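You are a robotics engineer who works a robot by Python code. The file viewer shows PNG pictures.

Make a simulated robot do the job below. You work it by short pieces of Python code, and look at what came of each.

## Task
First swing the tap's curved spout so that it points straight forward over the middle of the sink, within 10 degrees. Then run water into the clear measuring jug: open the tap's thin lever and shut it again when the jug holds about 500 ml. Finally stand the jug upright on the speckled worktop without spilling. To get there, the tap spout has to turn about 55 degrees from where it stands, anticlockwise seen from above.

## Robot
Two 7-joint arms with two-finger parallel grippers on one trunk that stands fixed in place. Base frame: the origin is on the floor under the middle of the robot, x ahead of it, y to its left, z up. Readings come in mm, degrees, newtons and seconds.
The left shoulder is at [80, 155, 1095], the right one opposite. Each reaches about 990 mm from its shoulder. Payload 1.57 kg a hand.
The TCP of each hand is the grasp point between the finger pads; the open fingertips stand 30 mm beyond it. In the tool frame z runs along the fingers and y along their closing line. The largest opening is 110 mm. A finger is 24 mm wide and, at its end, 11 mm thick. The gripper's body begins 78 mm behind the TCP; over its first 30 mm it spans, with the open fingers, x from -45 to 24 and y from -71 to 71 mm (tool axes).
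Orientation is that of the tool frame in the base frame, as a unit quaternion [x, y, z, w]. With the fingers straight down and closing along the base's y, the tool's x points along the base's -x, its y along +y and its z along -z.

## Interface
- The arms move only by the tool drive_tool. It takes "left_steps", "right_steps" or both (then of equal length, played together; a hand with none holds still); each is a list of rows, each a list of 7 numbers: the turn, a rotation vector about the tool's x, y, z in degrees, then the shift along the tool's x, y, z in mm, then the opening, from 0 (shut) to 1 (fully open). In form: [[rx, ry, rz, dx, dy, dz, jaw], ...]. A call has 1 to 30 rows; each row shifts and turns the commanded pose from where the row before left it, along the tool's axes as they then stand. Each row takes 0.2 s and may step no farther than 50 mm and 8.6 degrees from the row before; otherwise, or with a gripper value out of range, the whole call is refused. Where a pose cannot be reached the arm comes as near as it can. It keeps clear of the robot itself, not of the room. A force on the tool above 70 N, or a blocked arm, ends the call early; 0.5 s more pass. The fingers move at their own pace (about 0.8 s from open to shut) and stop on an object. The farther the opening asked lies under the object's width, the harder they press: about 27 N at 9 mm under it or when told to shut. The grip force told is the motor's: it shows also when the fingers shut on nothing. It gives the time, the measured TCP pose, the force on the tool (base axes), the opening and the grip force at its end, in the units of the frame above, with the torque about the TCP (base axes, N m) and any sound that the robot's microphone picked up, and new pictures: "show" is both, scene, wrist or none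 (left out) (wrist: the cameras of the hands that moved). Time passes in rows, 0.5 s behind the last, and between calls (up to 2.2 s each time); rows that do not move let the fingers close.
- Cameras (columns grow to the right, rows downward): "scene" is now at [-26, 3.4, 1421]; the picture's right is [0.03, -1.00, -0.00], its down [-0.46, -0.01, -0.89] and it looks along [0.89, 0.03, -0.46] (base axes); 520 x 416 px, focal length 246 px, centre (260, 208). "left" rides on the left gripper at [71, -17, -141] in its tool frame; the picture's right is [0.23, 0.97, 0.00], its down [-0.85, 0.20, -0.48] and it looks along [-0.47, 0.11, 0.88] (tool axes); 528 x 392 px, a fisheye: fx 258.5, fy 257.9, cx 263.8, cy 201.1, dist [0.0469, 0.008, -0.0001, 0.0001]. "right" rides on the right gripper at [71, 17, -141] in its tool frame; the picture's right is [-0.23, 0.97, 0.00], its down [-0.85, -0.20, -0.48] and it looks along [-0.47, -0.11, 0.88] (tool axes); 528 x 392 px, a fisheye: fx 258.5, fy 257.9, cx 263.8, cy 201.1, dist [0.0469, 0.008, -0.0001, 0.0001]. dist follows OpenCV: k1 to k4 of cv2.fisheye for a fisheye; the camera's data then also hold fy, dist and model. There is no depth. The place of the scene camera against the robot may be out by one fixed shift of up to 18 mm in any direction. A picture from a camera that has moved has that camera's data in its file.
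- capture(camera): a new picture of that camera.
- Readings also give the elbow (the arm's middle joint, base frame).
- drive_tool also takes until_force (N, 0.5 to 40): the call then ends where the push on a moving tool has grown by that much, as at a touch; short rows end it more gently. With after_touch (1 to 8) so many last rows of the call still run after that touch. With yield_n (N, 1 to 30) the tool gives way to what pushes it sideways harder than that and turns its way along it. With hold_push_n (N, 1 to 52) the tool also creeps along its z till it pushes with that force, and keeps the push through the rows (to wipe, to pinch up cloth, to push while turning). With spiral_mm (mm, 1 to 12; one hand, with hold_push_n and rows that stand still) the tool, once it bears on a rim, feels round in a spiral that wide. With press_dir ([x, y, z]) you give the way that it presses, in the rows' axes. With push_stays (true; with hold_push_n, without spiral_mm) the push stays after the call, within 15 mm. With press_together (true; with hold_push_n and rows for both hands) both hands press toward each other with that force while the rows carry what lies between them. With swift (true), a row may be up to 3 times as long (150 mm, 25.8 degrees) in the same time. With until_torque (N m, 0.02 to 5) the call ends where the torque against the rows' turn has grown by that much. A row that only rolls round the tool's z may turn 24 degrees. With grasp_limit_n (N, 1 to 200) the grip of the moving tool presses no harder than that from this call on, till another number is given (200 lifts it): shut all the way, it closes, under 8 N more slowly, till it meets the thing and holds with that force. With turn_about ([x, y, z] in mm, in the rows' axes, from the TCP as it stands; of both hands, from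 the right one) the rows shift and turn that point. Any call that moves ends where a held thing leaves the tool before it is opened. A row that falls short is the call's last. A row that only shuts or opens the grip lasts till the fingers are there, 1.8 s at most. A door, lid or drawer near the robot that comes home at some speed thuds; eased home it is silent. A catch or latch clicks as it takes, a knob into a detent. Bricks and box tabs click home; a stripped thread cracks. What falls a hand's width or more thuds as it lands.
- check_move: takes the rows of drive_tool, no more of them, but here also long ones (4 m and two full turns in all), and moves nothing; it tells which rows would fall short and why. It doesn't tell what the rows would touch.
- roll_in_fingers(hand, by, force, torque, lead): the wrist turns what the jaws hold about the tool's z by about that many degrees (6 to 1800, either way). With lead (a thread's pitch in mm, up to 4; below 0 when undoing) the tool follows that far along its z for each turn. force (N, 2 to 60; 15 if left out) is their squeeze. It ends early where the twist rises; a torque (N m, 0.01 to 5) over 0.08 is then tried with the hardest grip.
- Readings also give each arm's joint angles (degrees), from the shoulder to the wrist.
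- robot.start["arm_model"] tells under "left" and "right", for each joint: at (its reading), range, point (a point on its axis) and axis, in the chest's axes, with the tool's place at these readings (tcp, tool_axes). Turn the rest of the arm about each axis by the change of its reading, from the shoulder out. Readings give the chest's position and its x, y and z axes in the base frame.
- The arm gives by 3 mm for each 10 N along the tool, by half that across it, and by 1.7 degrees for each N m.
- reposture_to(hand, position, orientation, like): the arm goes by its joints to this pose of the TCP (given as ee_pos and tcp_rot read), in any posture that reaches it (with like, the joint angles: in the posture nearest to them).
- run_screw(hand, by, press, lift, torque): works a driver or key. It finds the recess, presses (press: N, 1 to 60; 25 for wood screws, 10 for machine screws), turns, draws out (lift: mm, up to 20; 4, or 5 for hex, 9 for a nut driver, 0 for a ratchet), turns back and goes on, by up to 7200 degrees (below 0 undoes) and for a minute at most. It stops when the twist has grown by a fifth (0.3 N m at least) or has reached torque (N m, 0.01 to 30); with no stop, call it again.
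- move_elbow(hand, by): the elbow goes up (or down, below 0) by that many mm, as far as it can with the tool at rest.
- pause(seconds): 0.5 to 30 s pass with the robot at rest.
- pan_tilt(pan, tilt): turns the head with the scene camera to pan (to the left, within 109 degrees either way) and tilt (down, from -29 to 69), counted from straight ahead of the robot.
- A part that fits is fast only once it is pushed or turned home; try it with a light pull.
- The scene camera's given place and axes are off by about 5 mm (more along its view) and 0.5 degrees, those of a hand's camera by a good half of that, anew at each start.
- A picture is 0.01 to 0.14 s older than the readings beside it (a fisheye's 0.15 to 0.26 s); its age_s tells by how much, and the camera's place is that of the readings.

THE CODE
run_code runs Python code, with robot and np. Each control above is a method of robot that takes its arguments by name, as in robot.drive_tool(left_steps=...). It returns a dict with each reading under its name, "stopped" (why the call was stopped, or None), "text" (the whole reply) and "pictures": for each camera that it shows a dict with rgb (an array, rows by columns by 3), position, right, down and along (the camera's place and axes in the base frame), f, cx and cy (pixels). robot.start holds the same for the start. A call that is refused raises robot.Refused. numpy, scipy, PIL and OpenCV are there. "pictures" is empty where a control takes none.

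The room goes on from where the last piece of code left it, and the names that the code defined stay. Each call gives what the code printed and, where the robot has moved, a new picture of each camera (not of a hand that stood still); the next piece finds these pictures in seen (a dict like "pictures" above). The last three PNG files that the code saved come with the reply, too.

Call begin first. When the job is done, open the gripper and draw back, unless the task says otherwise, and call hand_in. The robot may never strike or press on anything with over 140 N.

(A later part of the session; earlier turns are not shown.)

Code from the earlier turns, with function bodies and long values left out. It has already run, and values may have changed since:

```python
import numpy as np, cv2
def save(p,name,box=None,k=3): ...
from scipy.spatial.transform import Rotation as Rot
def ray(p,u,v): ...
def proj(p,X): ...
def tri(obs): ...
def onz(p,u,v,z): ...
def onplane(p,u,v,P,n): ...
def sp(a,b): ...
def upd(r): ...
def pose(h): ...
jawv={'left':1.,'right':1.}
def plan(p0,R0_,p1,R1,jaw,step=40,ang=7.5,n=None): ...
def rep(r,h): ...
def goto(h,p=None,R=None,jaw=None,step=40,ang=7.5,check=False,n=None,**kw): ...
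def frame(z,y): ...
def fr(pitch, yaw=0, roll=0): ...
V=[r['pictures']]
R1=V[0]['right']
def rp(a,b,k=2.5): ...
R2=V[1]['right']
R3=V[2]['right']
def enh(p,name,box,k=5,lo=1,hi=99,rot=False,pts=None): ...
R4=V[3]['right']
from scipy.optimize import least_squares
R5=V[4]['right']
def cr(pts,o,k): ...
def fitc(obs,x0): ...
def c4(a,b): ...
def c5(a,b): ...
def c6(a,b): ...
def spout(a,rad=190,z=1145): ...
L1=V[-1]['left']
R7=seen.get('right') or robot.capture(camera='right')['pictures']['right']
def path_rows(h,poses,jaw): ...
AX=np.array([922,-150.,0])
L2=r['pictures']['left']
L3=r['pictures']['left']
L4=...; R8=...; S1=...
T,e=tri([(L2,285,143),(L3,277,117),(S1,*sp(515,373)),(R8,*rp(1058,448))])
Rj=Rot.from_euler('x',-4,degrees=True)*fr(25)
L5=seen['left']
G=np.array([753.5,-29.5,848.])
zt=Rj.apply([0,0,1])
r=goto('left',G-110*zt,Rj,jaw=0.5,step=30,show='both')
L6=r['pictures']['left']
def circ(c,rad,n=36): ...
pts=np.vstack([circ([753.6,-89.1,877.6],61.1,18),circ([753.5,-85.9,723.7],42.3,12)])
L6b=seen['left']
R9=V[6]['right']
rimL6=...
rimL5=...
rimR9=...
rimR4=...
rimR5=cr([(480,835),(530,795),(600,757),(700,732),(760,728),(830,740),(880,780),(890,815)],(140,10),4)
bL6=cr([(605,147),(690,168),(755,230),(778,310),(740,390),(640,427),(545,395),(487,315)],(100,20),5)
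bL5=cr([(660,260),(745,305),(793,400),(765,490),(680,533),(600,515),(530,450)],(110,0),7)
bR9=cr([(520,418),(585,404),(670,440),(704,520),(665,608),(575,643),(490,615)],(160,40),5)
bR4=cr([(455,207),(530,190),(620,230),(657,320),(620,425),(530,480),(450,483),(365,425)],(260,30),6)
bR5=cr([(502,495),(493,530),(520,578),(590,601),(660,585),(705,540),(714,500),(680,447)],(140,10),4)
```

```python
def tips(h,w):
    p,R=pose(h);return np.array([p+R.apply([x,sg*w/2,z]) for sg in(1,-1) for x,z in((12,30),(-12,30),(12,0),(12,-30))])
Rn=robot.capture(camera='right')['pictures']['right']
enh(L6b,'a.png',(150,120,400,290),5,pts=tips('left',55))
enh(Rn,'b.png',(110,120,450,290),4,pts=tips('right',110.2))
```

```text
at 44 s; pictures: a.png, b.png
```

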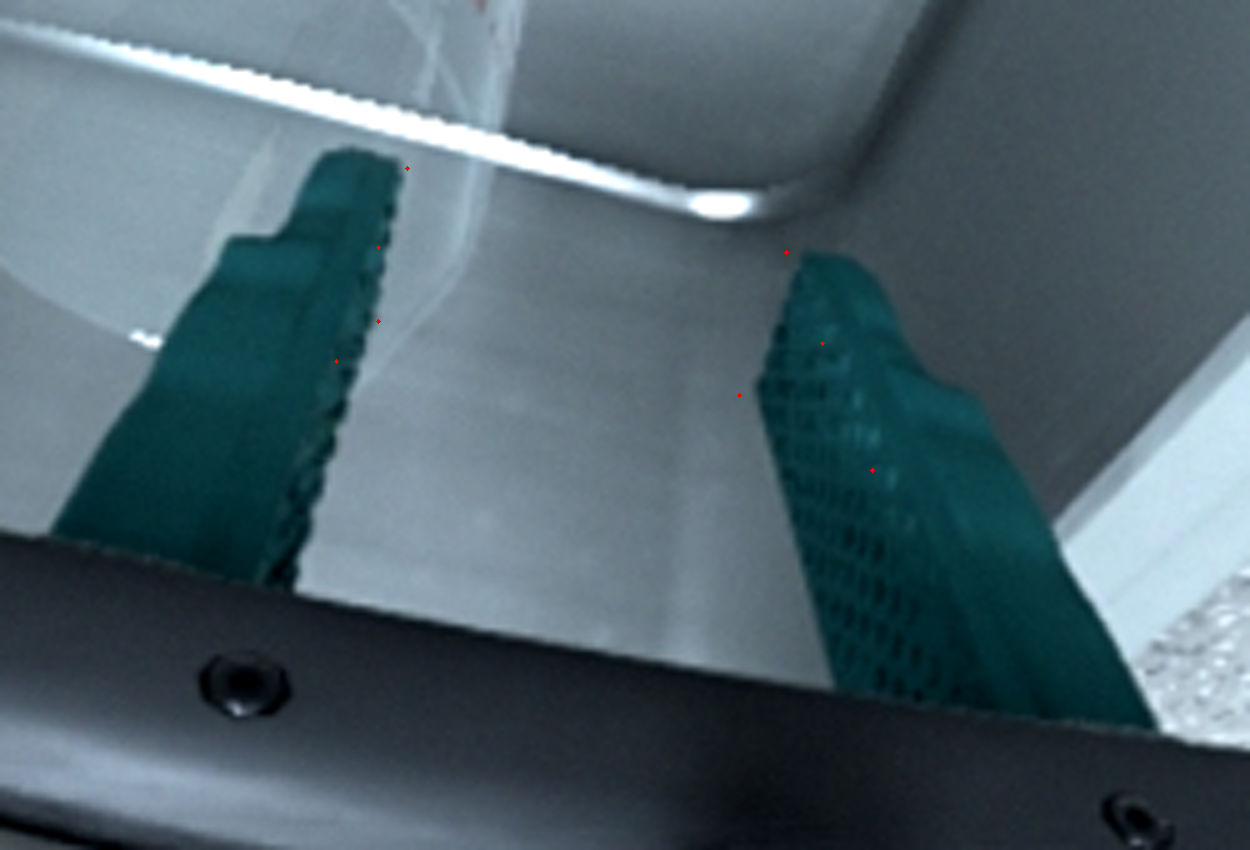

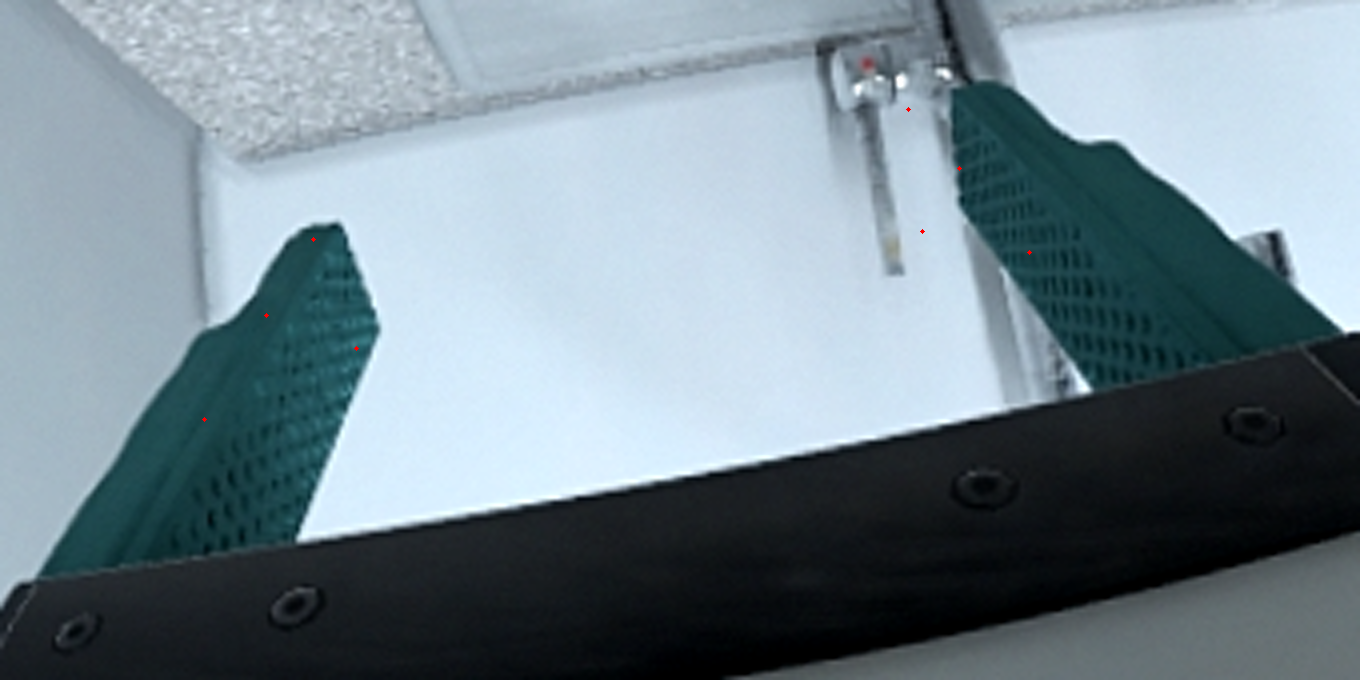

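```python
def corr(p,d):
    q=dict(p);M=np.stack([p['right'],p['down'],p['along']],1)
    q['position']=np.array(p['position'])+M@d[:3]
    M2=M@Rot.from_rotvec(np.radians(d[3:])).as_matrix()
    q['right'],q['down'],q['along']=M2[:,0],M2[:,1],M2[:,2];return q
pL,RL=pose('left');pR,RR=pose('right')
ftL=cr([(803,255),(757,385),(403,165)],(150,120),5);ftLx=[(1,1),(-1,1),(1,-1)]
ftR=cr([(953,90),(960,203),(340,223),(380,328)],(110,120),4);ftRx=[(1,1),(-1,1),(1,-1),(-1,-1)]
PTS={'ltop':[('L',L1,rp(620,245)),('R',R1,rp(712,418)),('R',R2,rp(791,494)),('R',R3,rp(725,532)),('R',R8,rp(833,471)),('L',L2,(286.5,107.5)),('L',L4,(241,149.5)),('L',L5,(74,231))],
 'lfoot':[('R',R1,rp(696,303)),('R',R2,rp(764,308)),('R',R3,rp(694,316)),('L',L1,rp(648,131))],
 'dot':[('R',R1,rp(692,274)),('R',R2,rp(759,264)),('R',R3,rp(710,267)),('R',R8,rp(816,341)),('L',L1,rp(641,104))],
 'btop':[('L',L1,rp(700,143)),('R',R1,rp(782,308)),('R',R2,rp(890,320)),('R',R3,rp(808,356))],
 'tip0':[('L',L1,rp(696,299)),('R',R1,rp(1098,388)),('R',R3,rp(1207,528)),('R',R7,(469,180))],
 'tip1':[('L',L2,(285,143)),('L',L3,(277,117)),('R',R8,rp(1058,448)),('L',L5,(30,200))]}
X0={'ltop':[921,-216,1066],'lfoot':[920,-210,980],'dot':[903,-208,965],'btop':[921,-151,996],'tip0':[813,5,1116],'tip1':[727,-148,1117]}
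CIR=[[('L',L6,rimL6),('L',L5,rimL5),('R',R4,rimR4),('R',R5,rimR5),('R',R9,rimR9)],[('L',L6,bL6),('L',L5,bL5),('R',R4,bR4),('R',R5,bR5),('R',R9,bR9)]]
def f(x):
    d={'L':x[:6],'R':x[6:12]};g,hw=x[12:14];out=[]
    for k in 'LR': out+=list(d[k][:3]/3.5)+list(d[k][3:]/0.35)
    out+=[g/1.5,(hw-12)/1.]
    for k,P,pp,RR_,w,ft,fx in(('L',L6b,pL,RL,55,ftL,ftLx),('R',Rn,pR,RR,110.2,ftR,ftRx)):
        q=corr(P,d[k])
        for uv,(a,b) in zip(ft,fx): out+=list(proj(q,pp+RR_.apply([a*hw,b*(w/2+g),30]))[0]-uv)
    i=14
    for nm in PTS:
        for k,P,uv in PTS[nm]: out+=list((proj(corr(P,d[k]),x[i:i+3])[0]-uv)/1.2)
        i+=3
    for C in CIR:
        c=x[i:i+4];i+=4
        for k,P,ps in C:
            q=corr(P,d[k])
            for u,v in ps:
                X=onz(q,u,v,c[2]);out.append((np.hypot(X[0]-c[0],X[1]-c[1])-c[3])/2)
    return np.array(out)
x0=np.r_[np.zeros(13),12,np.ravel([X0[k] for k in PTS]),752,-100,881,61,752,-100,738,41]
sol=least_squares(f,x0,loss='soft_l1');x=sol.x
DL,DR=x[:6],x[6:12];print(DL,DR,x[12:14],np.std(sol.fun))
for i,k in enumerate(PTS): print(k,x[14+3*i:17+3*i])
print(x[-8:])
```

```text
[-0.4  0.4  7.  -0.1 -0.2  0.1] [-5.6  2.8  4.8 -0.2 -0.1  0.3] [ 0.3 10.9] 0.8640172536413465
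ltop [ 926.2 -221.5 1068.5]
lfoot [ 924.7 -214.8  981.8]
dot [ 910.2 -213.3  966.4]
btop [ 928.6 -156.2  998.8]
tip0 [ 822.8    0.3 1118. ]
tip1 [ 735.6 -151.6 1119.3]
[ 754.4 -100.6  885.3   58.8  752.7 -100.5  744.3   39.9]
at 44 s; pictures: none, as the robot has not moved
```

```python
G=np.array([753.5,-45.5,852.])
r=goto('left',G-90*zt,Rj,jaw=0.45,step=15)
r=upd(robot.pause(seconds=4));rep(r,'left');F_empty=np.array(r['left_wrist_force']);T_empty=np.array(r['left_ft_torque'])
r=goto('left',G,Rj,step=15,until_force=3,show='both')
enh(r['pictures']['left'],'a.png',(60,0,400,270),4)
```

```text
t 45.4 left pos [714.8, -42.1, 932.4] rot [-0.009, 0.975, -0.031, 0.219] F [-0.8, 0.3, 0.0] T [0.03, 0.0, 0.03] w 50.1 gf 0.0 J [-23.5, 43.3, -5.6, 94.4, -25.4, 22.0, 40.9] elb [353.7, 84.3, 1369.3] stopped None
t 49.4 left pos [714.8, -41.9, 932.6] rot [-0.009, 0.975, -0.031, 0.219] F [-0.1, -0.4, 0.6] T [0.05, 0.0, -0.01] w 50.1 gf 0.1 J [-23.5, 43.2, -5.6, 94.4, -25.4, 22.0, 40.9] elb [353.7, 84.3, 1369.3] stopped None
t 53.4 left pos [752.8, -44.6, 852.0] rot [-0.005, 0.975, -0.037, 0.218] F [1.2, 0.7, 0.3] T [0.02, 0.0, 0.04] w 50.1 gf 0.0 J [-20.7, 54.9, -5.3, 85.8, -25.0, 18.1, 39.4] elb [401.5, 67.3, 1304.9] stopped None
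at 53 s; pictures: scene, left, a.png
```

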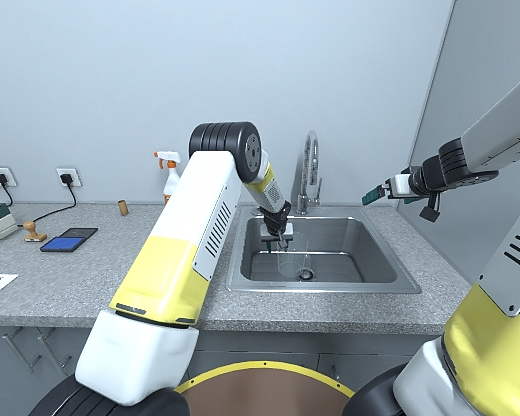

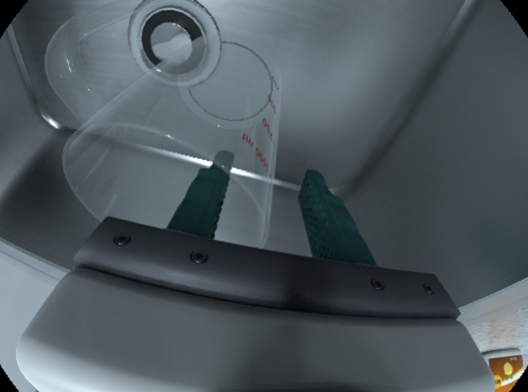

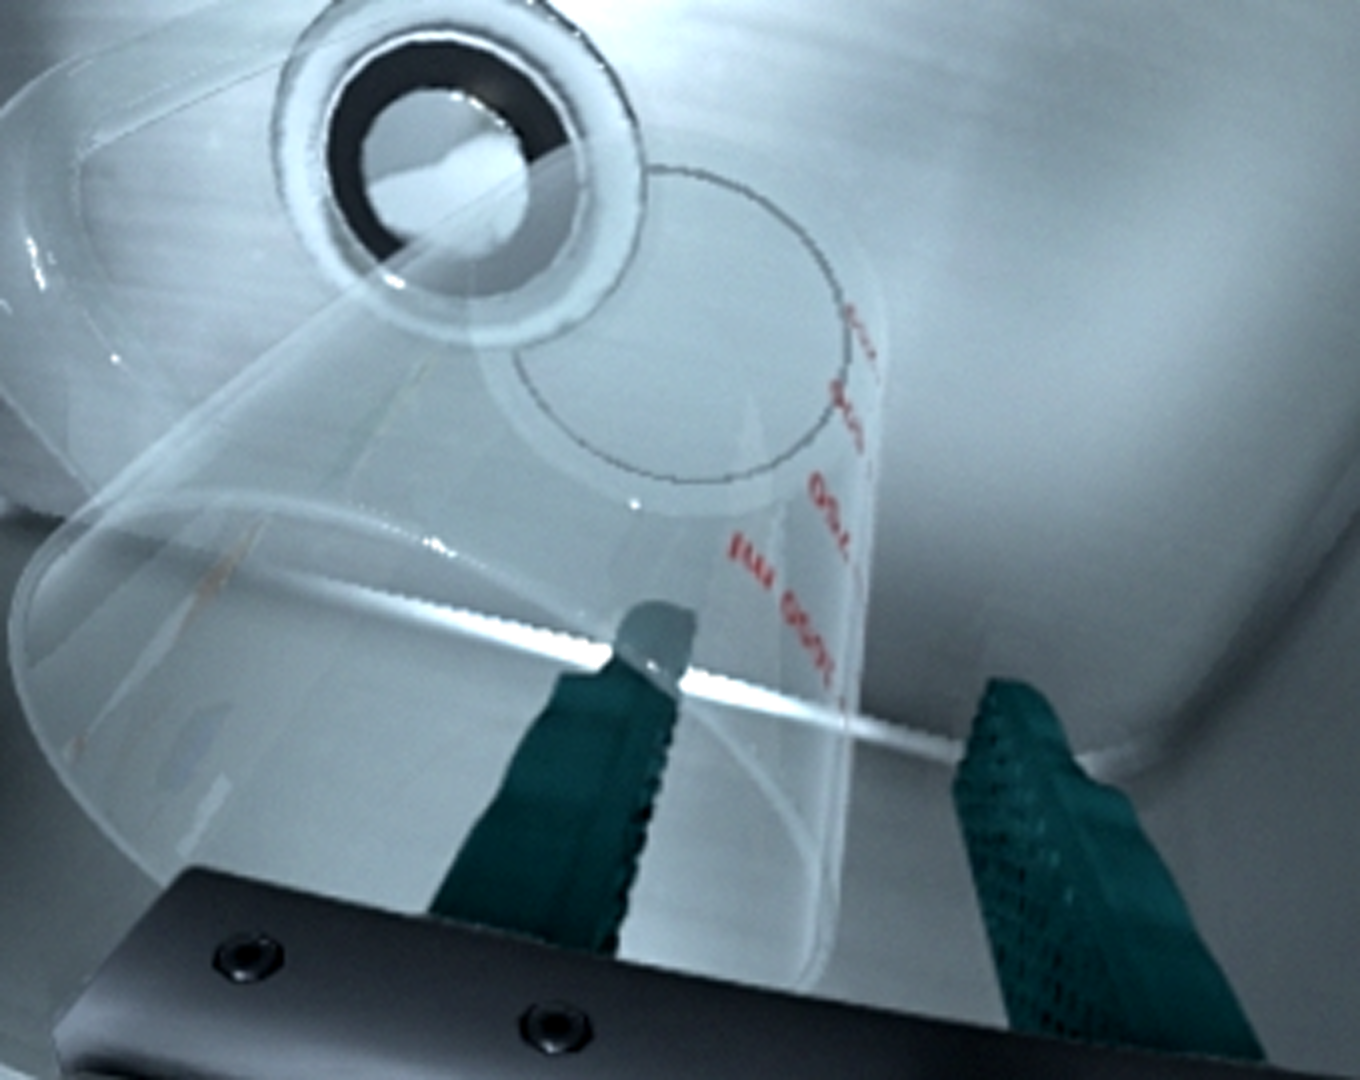

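```python
L7=r['pictures']['left']
rimL7=cr([(10,640),(40,560),(130,505),(230,493),(340,510),(437,545),(560,603),(655,668),(750,755),(50,760),(150,880)],(60,0),4)
bL7=cr([(650,168),(740,190),(815,255),(849,340),(820,425),(700,482),(582,442),(518,355)],(60,0),4)
for d in (np.zeros(6),DL):
    print('rim',fitc([(corr(L6,d),rimL6),(corr(L5,d),rimL5),(corr(L7,d),rimL7)],[750,-95,880,58]))
    print('base',fitc([(corr(L6,d),bL6),(corr(L5,d),bL5),(corr(L7,d),bL7)],[750,-95,740,42]))
```

```text
rim (array([ 752.9, -102.3,  883.4,   60.8]), np.float64(1.1195371869355635))
base (array([ 749.6, -101.3,  740.7,   40.6]), np.float64(1.4724427907536493))
rim (array([ 759.5, -102.9,  879.4,   61.1]), np.float64(1.1963248212581998))
base (array([ 755.9, -101.7,  737.3,   40.6]), np.float64(1.5947295965468744))
at 53 s; pictures: none, as the robot has not moved
```

```python
r=upd(robot.drive_tool(left_steps=[[0,0,0,0,0,0,j] for j in (0.35,0.25,0.18,0.12,0.08)]));rep(r,'left')
r=upd(robot.drive_tool(left_steps=[[0,0,0,0,0,0,0]]*4,show='both'));rep(r,'left');jawv['left']=0
L8=r['pictures']['left']
enh(L8,'a.png',(60,0,400,270),4)
```

```text
t 55.6 left pos [752.9, -44.1, 852.5] rot [-0.004, 0.976, -0.038, 0.216] F [0.1, 0.0, -0.3] T [0.09, -0.02, -0.02] w 9.0 gf 3.1 J [-20.4, 54.9, -4.8, 85.6, -24.9, 18.7, 39.1] elb [403.7, 72.2, 1306.4] stopped None
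t 56.8 left pos [752.2, -45.0, 852.8] rot [-0.005, 0.976, -0.035, 0.215] F [0.1, 0.6, 1.7] T [0.08, -0.01, -0.01] w 8.7 gf 27.2 J [-20.5, 54.9, -5.0, 85.5, -25.0, 18.8, 39.2] elb [402.7, 70.3, 1309.0] stopped None
at 57 s; pictures: scene, left, a.png
```

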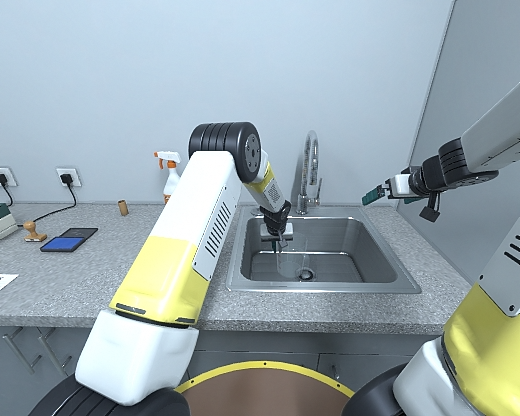

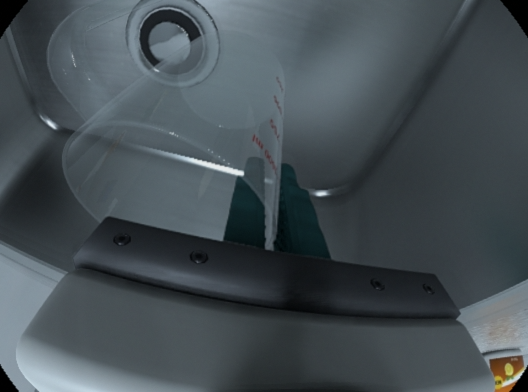

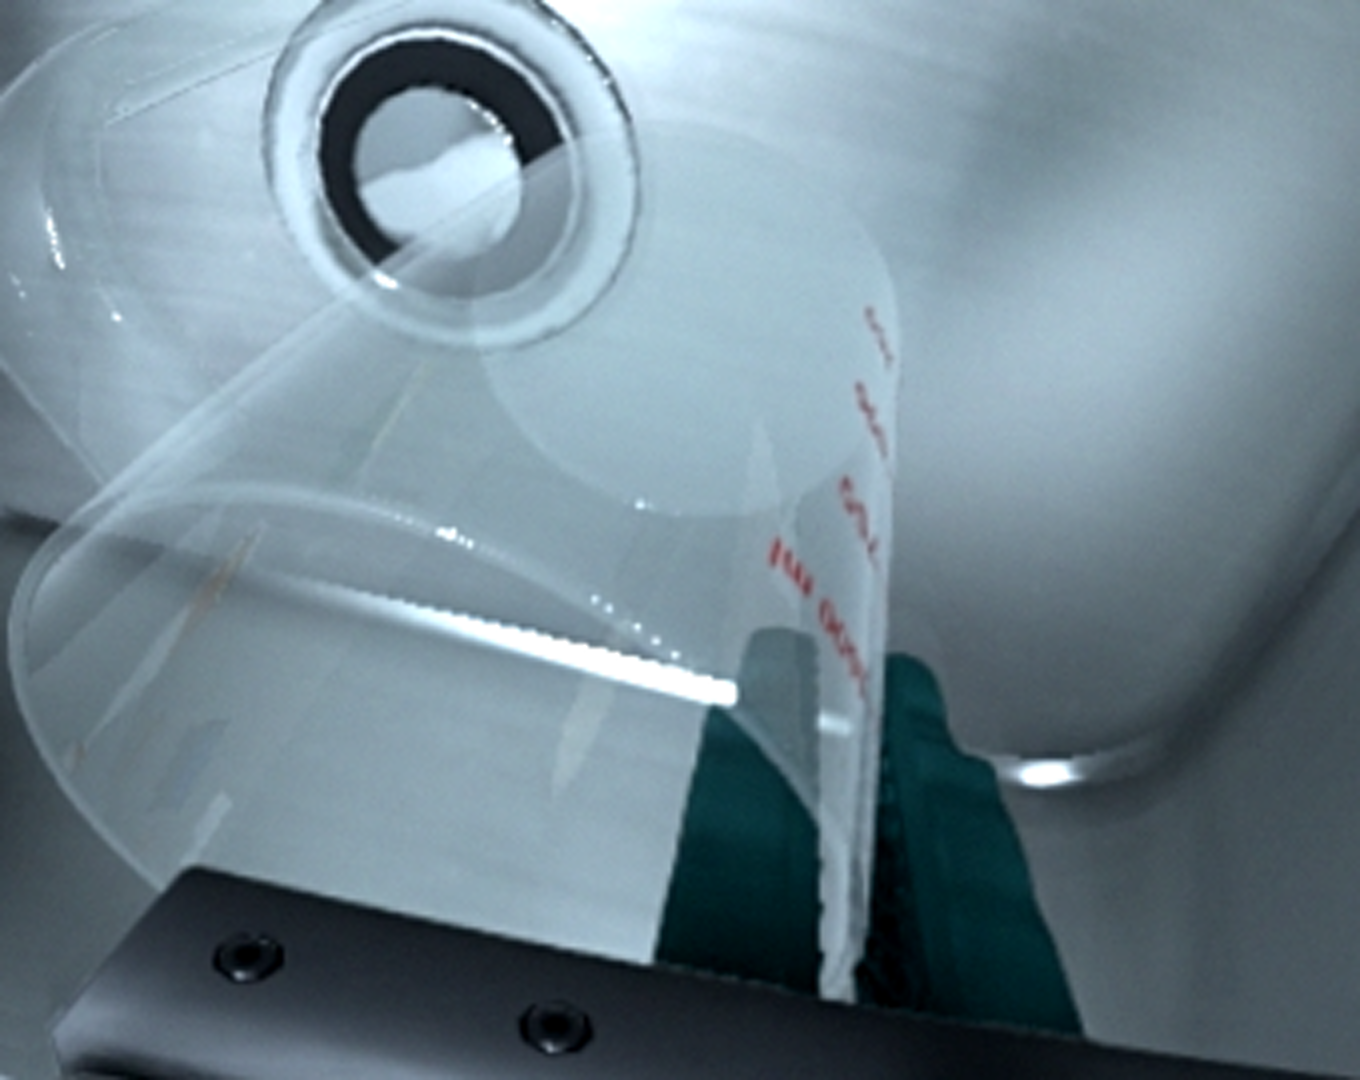

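```python
p,Rheld=pose('left')
r=goto('left',p+[0,0,32],Rheld,step=8)
r=goto('left',[706,-72,885],Rheld,step=10,show='both')
for i in range(5):
    r=upd(robot.pause(seconds=3));print(r['t'],r['left_wrist_force'],r['left_ft_torque'])
print(r['text'])
```

```text
t 58.1 left pos [752.7, -45.7, 883.9] rot [-0.005, 0.976, -0.038, 0.215] F [-0.7, 0.5, -0.9] T [0.09, -0.01, 0.01] w 8.7 gf 26.9 J [-20.0, 51.9, -3.6, 85.5, -24.2, 21.9, 37.8] elb [392.9, 79.5, 1321.3] stopped None
t 59.6 left pos [707.0, -70.2, 884.1] rot [-0.003, 0.976, -0.036, 0.215] F [0.6, 0.1, -0.9] T [0.13, 0.0, 0.04] w 8.7 gf 26.8 J [-27.7, 48.7, -8.7, 94.2, -24.5, 17.4, 43.8] elb [367.5, 50.5, 1345.8] stopped None
62.6 [0.0, -0.2, -1.3] [0.08, 0.0, 0.03]
65.6 [-0.6, 0.8, -0.9] [0.12, 0.01, -0.01]
68.6 [-0.5, -0.3, -1.5] [0.09, -0.01, 0.01]
71.6 [0.1, -0.1, -1.7] [0.08, 0.01, 0.0]
74.6 [-0.3, 0.0, -2.2] [0.1, -0.03, -0.02]
t: 74.6
left_ee_pos: [707.2, -70.0, 884.0]
left_tcp_rot: [-0.004, 0.976, -0.036, 0.214]
left_wrist_force: [-0.3, 0.0, -2.2]
left_mean force: [0.02, -0.09, -1.54]
left_ft_torque: [0.1, -0.03, -0.02]
left_grip_width: 8.7
left_finger_force: 27.1
left_joint angles: [-27.6, 48.7, -8.6, 94.1, -24.5, 17.4, 43.7]
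left_elbow: [367.5, 50.5, 1345.8]
right_ee_pos: [600.1, -340.4, 1131.4]
right_tcp_rot: [-0.039, 0.906, 0.015, 0.422]
right_wrist_force: [0.2, 0.6, 0.1]
right_mean force: [-0.02, -0.06, -0.07]
right_ft_torque: [-0.04, 0.02, 0.03]
right_grip_width: 110.2
right_finger_force: 0.0
right_joint angles: [69.4, 4.4, 44.7, 121.4, 61.2, 16.3, -89.2]
right_elbow: [125.0, -258.7, 1473.6]
chest position: [82.9, -1.4, 1094.8]
chest axes: [[1.0, 0.0, -0.0032], [0.0, 1.0, 0.001], [0.0032, -0.001, 1.0]]
head pan, tilt: [1.8, 27.3]
at 75 s; pictures: scene, left
```

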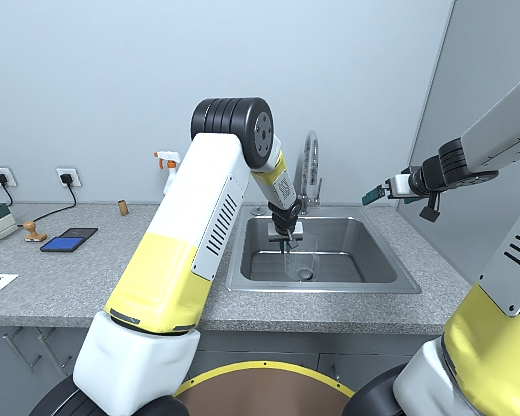

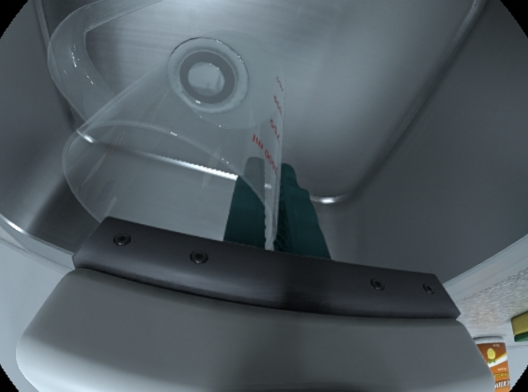

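```python
Rl=fr(65,18)
LG=np.array([923.,-219.5,1048.])
zl=Rl.apply([0,0,1])
c=goto('right',LG-75*zl,Rl,check=True,step=25)
if 'every row' in c['text']:
    p,_=pose('right')
    r=goto('right',(p+LG-75*zl)/2+[0,-10,0],fr(58,12),jaw=0.32,step=25)
    r=goto('right',LG-75*zl,Rl,step=25,show='both')
    R10=r['pictures']['right']
    enh(corr(R10,DR),'a.png',(180,40,400,260),5,pts=np.array([[926.2,-221.5,1068.5],[924.7,-214.8,981.8],LG]))
```

```text
every row is in reach
t 76.8 right pos [728.2, -300.9, 1106.3] rot [-0.091, 0.869, 0.051, 0.483] F [1.0, -0.6, 0.6] T [0.0, -0.01, 0.0] w 34.8 gf 0.0 J [60.1, 29.0, 52.5, 107.6, 59.8, 1.5, -98.8] elb [209.5, -371.3, 1397.1] stopped None
t 78.6 right pos [857.8, -241.6, 1078.9] rot [-0.129, 0.834, 0.084, 0.53] F [0.4, 0.1, 0.1] T [0.02, 0.01, 0.0] w 34.8 gf 0.0 J [42.9, 47.6, 47.8, 86.8, 52.4, 0.0, -100.1] elb [322.5, -380.3, 1307.8] stopped None
at 79 s; pictures: scene, right, a.png
```

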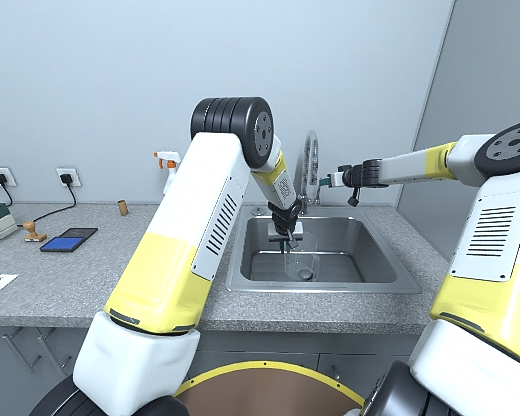

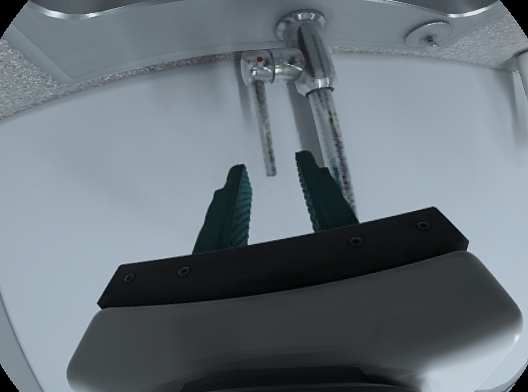

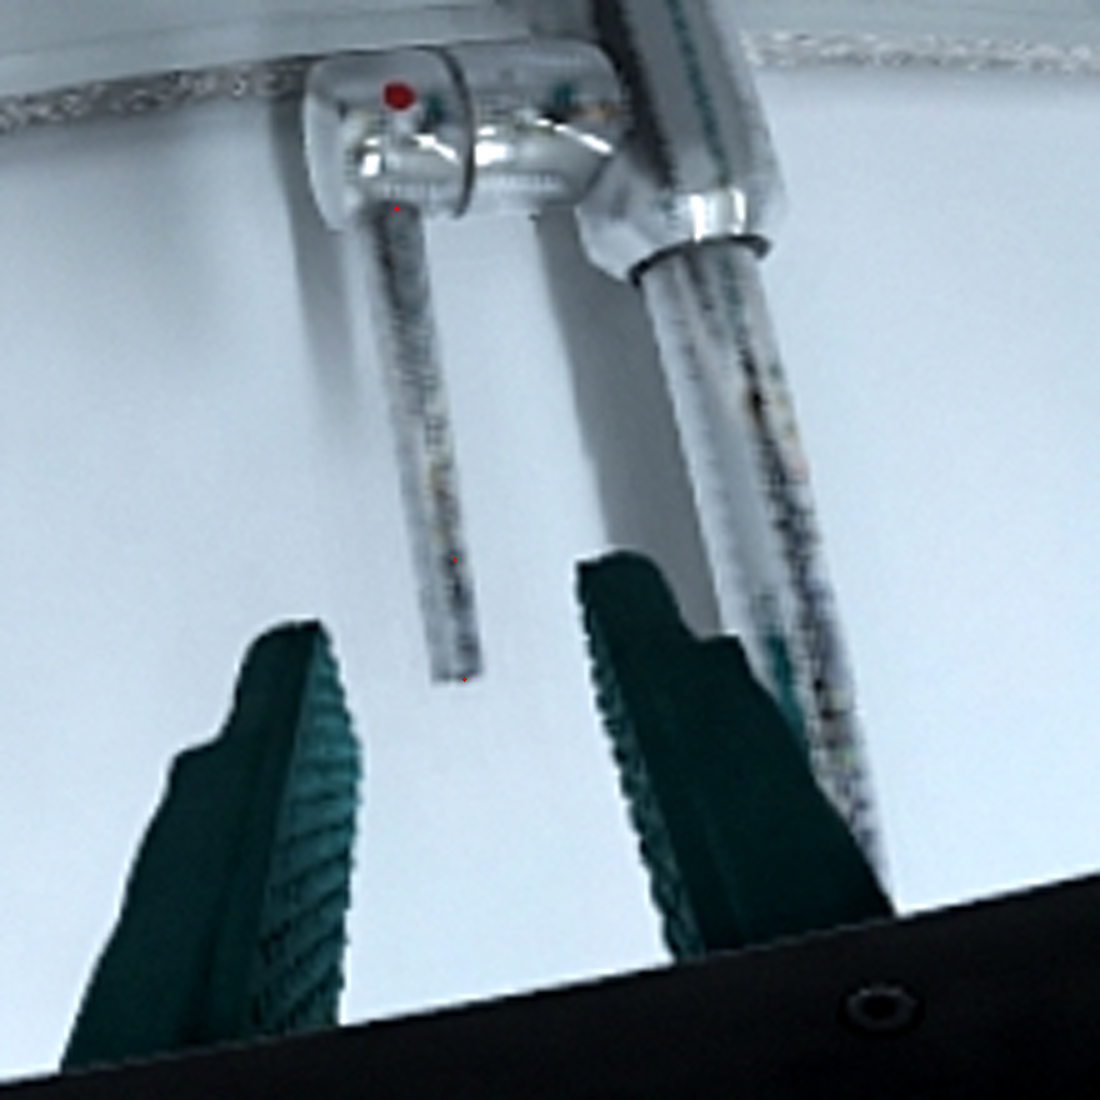

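```python
Rl=fr(48,18);zl=Rl.apply([0,0,1]);LG=np.array([923.,-220.5,1048.])
r=goto('right',LG-65*zl,Rl,step=20,ang=3)
r=goto('right',LG,Rl,step=15,until_force=3,show='both')
R11=r['pictures']['right']
enh(corr(R11,DR),'a.png',(180,40,400,260),5,pts=np.array([[926.2,-221.5,1068.5],[924.7,-214.8,981.8],LG]))
```

```text
t 80.2 right pos [877.6, -235.3, 1091.2] rot [-0.146, 0.901, 0.064, 0.404] F [0.4, -0.9, -0.6] T [-0.01, -0.02, -0.02] w 34.8 gf 0.0 J [4.4, 42.0, -9.8, 68.7, 41.6, 30.9, -60.2] elb [369.1, -225.9, 1352.7] stopped None
t 83.2 right pos [923.8, -219.1, 1048.4] rot [-0.143, 0.902, 0.064, 0.401] F [0.4, -0.7, -0.5] T [0.01, 0.0, 0.01] w 34.8 gf 0.0 J [3.5, 52.1, -10.9, 57.0, 40.5, 32.0, -55.9] elb [411.5, -216.2, 1300.6] stopped None
at 83 s; pictures: scene, right, a.png
```

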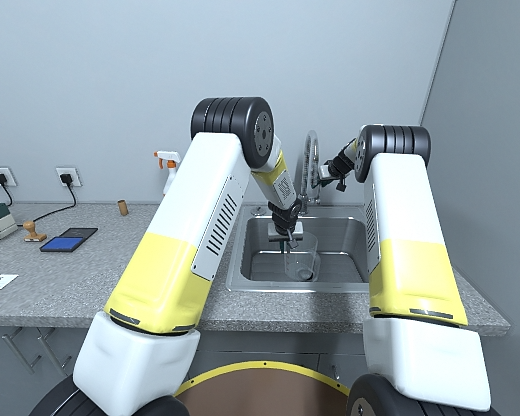

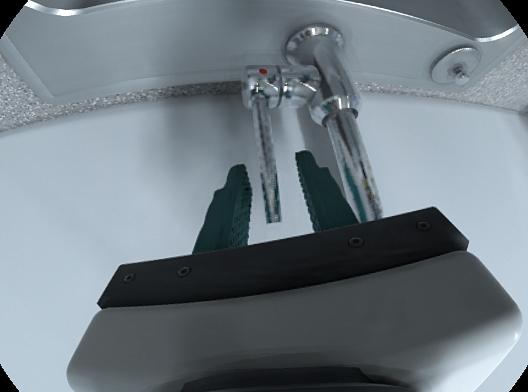

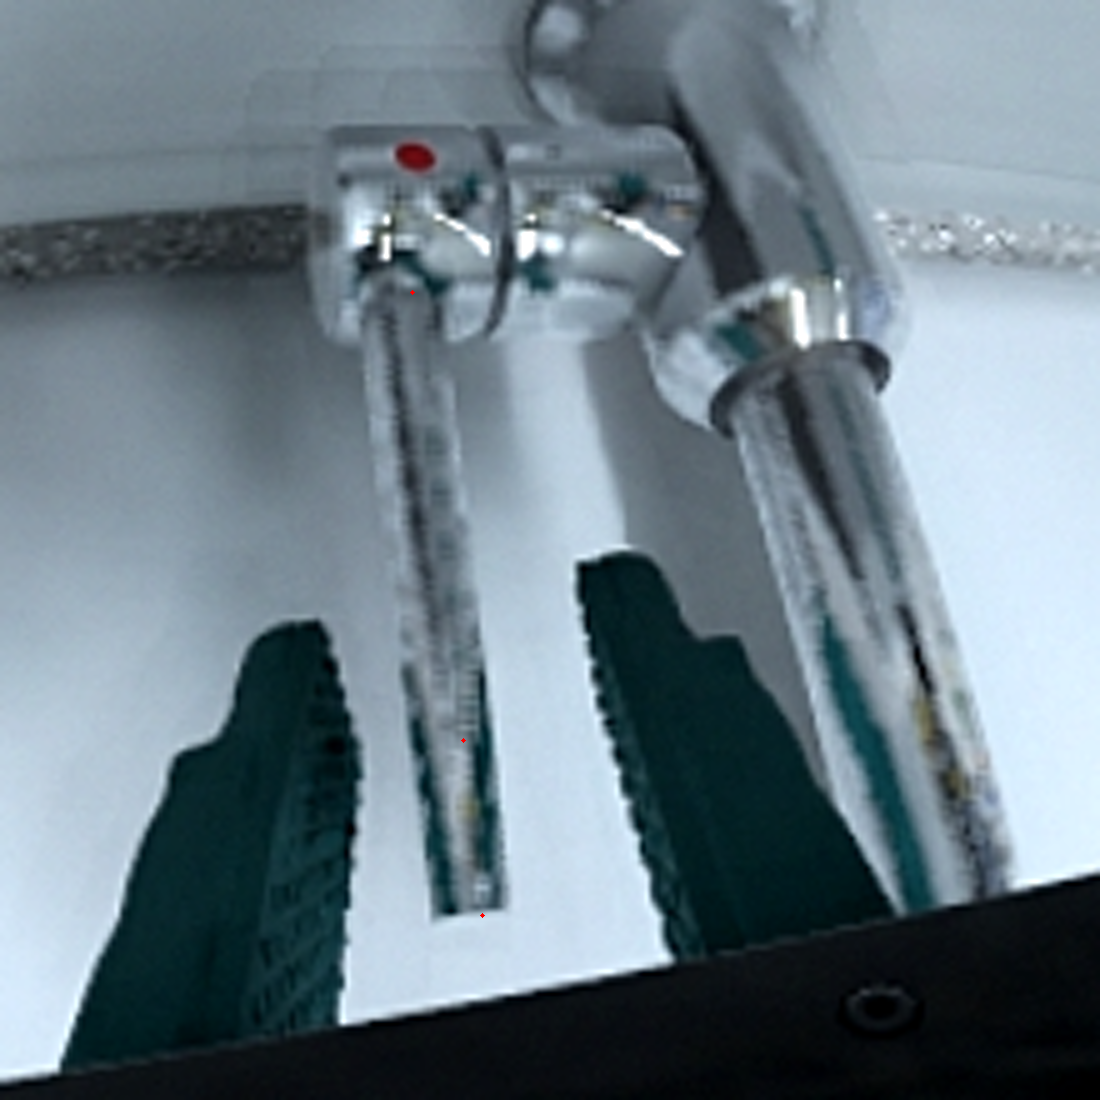

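```python
r=upd(robot.drive_tool(right_steps=[[0,0,0,0,-2.3,0,0.2],[0,0,0,0,0,0,0.17]]));rep(r,'right')
r=upd(robot.drive_tool(right_steps=[[0,0,0,0,0,0,0]]*6,grasp_limit_n=12,show='both'));rep(r,'right');jawv['right']=0
print(r['right_mean force'])
for t in (0.5,0.5,0.5,0.5,1,1,1,3,3,5):
    r=upd(robot.pause(seconds=t));print(t,r['t'],r['left_mean force'],r['right_mean force'])
L9=robot.capture(camera='left')['pictures']['left']
enh(L9,'a.png',(40,0,340,260),4)
```

```text
t 83.9 right pos [924.2, -222.6, 1048.5] rot [-0.142, 0.903, 0.065, 0.401] F [-0.4, -0.6, -0.8] T [0.02, 0.02, -0.04] w 19.0 gf 0.1 J [3.7, 52.4, -11.0, 56.3, 40.4, 32.4, -55.7] elb [412.3, -219.9, 1300.2] stopped None
t 85.9 right pos [923.7, -222.7, 1048.3] rot [-0.141, 0.903, 0.068, 0.4] F [-0.4, -1.6, 0.8] T [0.36, 0.17, 0.01] w 13.2 gf 12.4 J [3.9, 52.4, -10.7, 56.3, 40.6, 32.7, -55.7] elb [412.2, -219.9, 1294.9] stopped None
[-0.31, -0.53, 0.42]
0.5 86.4 [0.26, 0.21, -1.51] [-0.15, -1.29, 1.17]
0.5 86.9 [-0.06, 0.1, -1.62] [-0.29, -0.96, 0.57]
0.5 87.4 [0.16, -0.01, -1.54] [-0.6, -0.95, 1.17]
0.5 88.0 [-0.02, -0.41, -1.51] [-0.74, -1.08, 0.72]
1 89.0 [-0.26, -0.13, -1.72] [-1.23, -1.08, 0.4]
1 90.0 [-0.36, 0.02, -1.5] [-1.7, -1.06, -0.13]
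1 91.0 [-0.34, 0.11, -1.65] [-1.55, -1.02, 0.11]
3 94.0 [0.12, -0.14, -1.67] [-1.49, -1.03, -0.03]
3 97.0 [0.06, 0.09, -1.71] [-1.36, -1.16, -0.05]
5 102.0 [0.06, -0.13, -1.59] [-1.28, -1.15, 0.04]
at 102 s; pictures: scene, right, a.png
```

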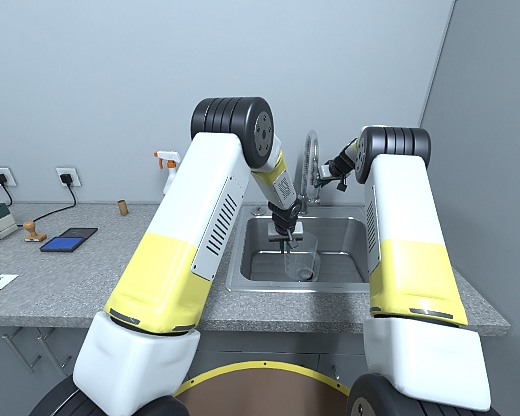

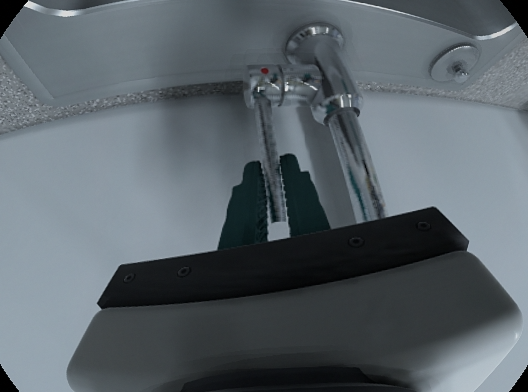

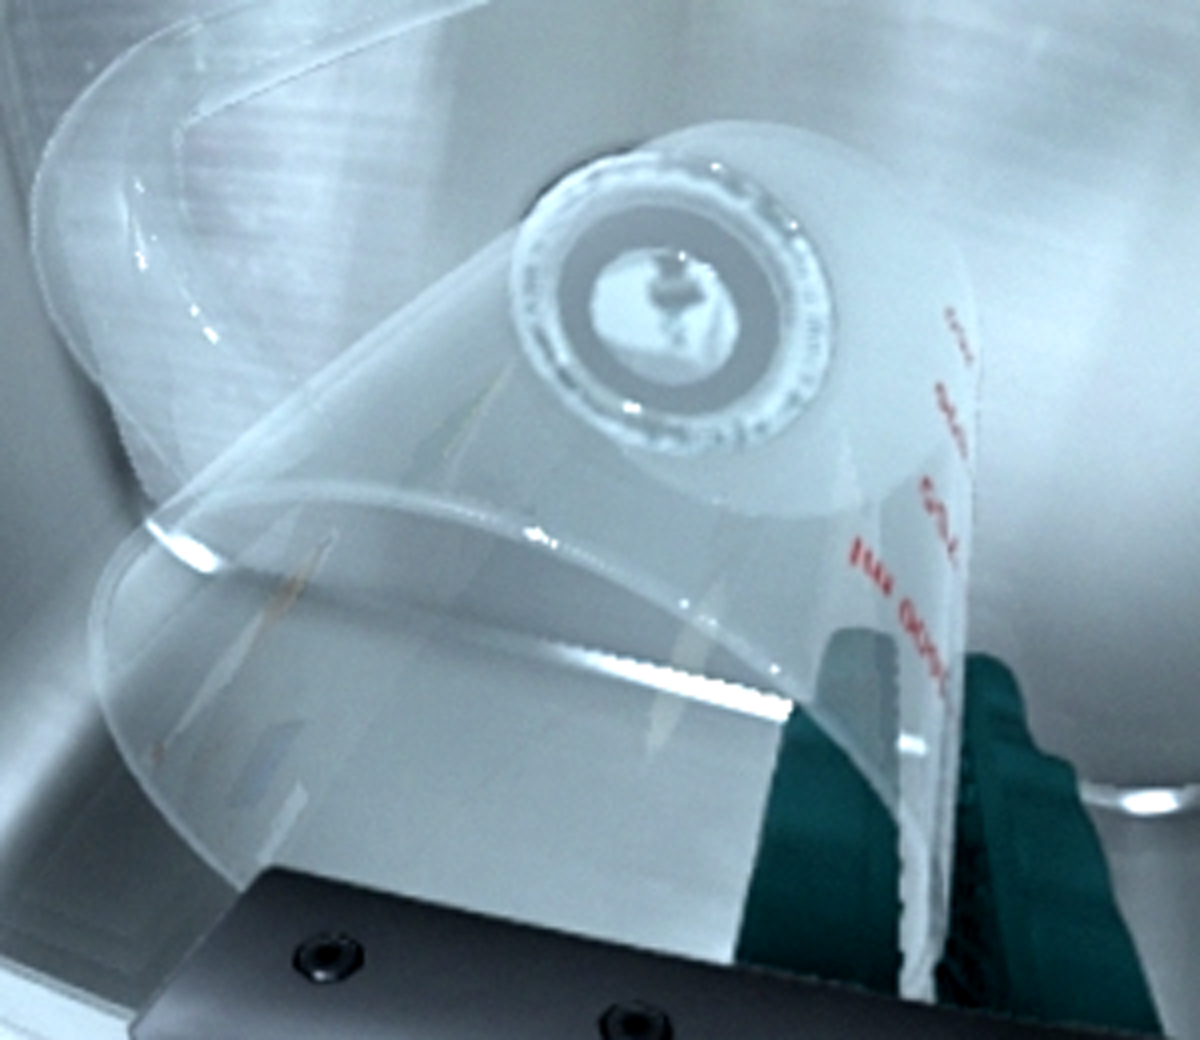

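```python
W0=-1.63
p,R=pose('right')
ax=R.inv().apply([1,0,0])
r=upd(robot.drive_tool(right_steps=[[*(ax*1.0),0,0,0,0]]*4));rep(r,'right')
r=upd(robot.pause(seconds=1));print(r['right_mean force'],r['left_mean force'])
p,R=pose('right');P_shut,R_shut=p,R
H=np.array([924,-214,966.])
Ht=[float(v) for v in R.inv().apply(H-p)];ax=R.inv().apply([1,0,0])
th=0.
def lever(d,n=1,**kw):
    global th
    r=upd(robot.drive_tool(right_steps=[[*[float(v) for v in ax*d/n],0,0,0,0]]*n,turn_about=Ht,**kw));th+=d;return r
def weigh(t=0.5):
    r=upd(robot.pause(seconds=t));return r['t']-t/2,(W0-r['left_mean force'][2])/9.81*1000,r
r=lever(3,4,until_force=8);rep(r,'right')
t,v,r=weigh(1);print(t,v,r['right_mean force'])
A=robot.capture(camera='left')['pictures']['left'];Bp=robot.capture(camera='right')['pictures']['right']
t,v,r=weigh(1);print(t,v,r['right_mean force']);print(r['text'])
if v>40:
    r=lever(-3,1);rep(r,'right')
enh(A,'a.png',(40,0,340,260),4);enh(Bp,'b.png',(180,40,400,260),5)
```

```text
t 103.1 right pos [924.0, -222.9, 1048.2] rot [-0.128, 0.901, 0.092, 0.404] F [-0.5, 0.7, 0.4] T [-0.08, 0.0, 0.0] w 11.4 gf 10.5 J [5.7, 52.7, -8.5, 55.9, 42.4, 33.5, -56.4] elb [413.0, -228.0, 1292.8] stopped None
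[-0.97, 0.45, 0.81] [0.01, -0.06, -1.81]
t 105.7 right pos [923.8, -222.0, 1049.4] rot [-0.12, 0.897, 0.114, 0.411] F [-0.6, 6.3, 0.1] T [-0.33, -0.11, 0.01] w 12.8 gf 10.7 J [7.5, 52.9, -6.3, 55.8, 44.2, 34.0, -57.5] elb [412.5, -235.4, 1291.3] stopped None
106.2 -21.406727828746174 [0.0, 6.5, 0.17]
107.2 -25.4841997961264 [0.18, 6.37, 0.42]
t: 107.7
left_ee_pos: [706.3, -70.4, 885.2]
left_tcp_rot: [-0.004, 0.976, -0.036, 0.215]
left_wrist_force: [0.6, -0.3, -2.0]
left_mean force: [0.12, -0.03, -1.38]
left_ft_torque: [0.09, 0.0, 0.02]
left_grip_width: 8.7
left_finger_force: 26.8
left_joint angles: [-27.7, 48.6, -8.7, 94.4, -24.5, 17.3, 43.8]
left_elbow: [368.4, 50.2, 1345.1]
right_ee_pos: [923.8, -222.0, 1049.4]
right_tcp_rot: [-0.12, 0.897, 0.114, 0.409]
right_wrist_force: [0.4, 6.3, -0.5]
right_mean force: [0.18, 6.37, 0.42]
right_ft_torque: [-0.32, -0.16, 0.0]
right_grip_width: 12.8
right_finger_force: 11.6
right_joint angles: [7.4, 52.9, -6.4, 55.7, 44.1, 34.1, -57.4]
right_elbow: [412.5, -235.4, 1291.3]
chest position: [85.0, -0.6, 1094.5]
chest axes: [[1.0, 0.0, -0.0042], [0.0, 1.0, 0.0004], [0.0042, -0.0004, 1.0]]
head pan, tilt: [1.8, 27.3]
at 108 s; pictures: scene, right, a.png, b.png
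```

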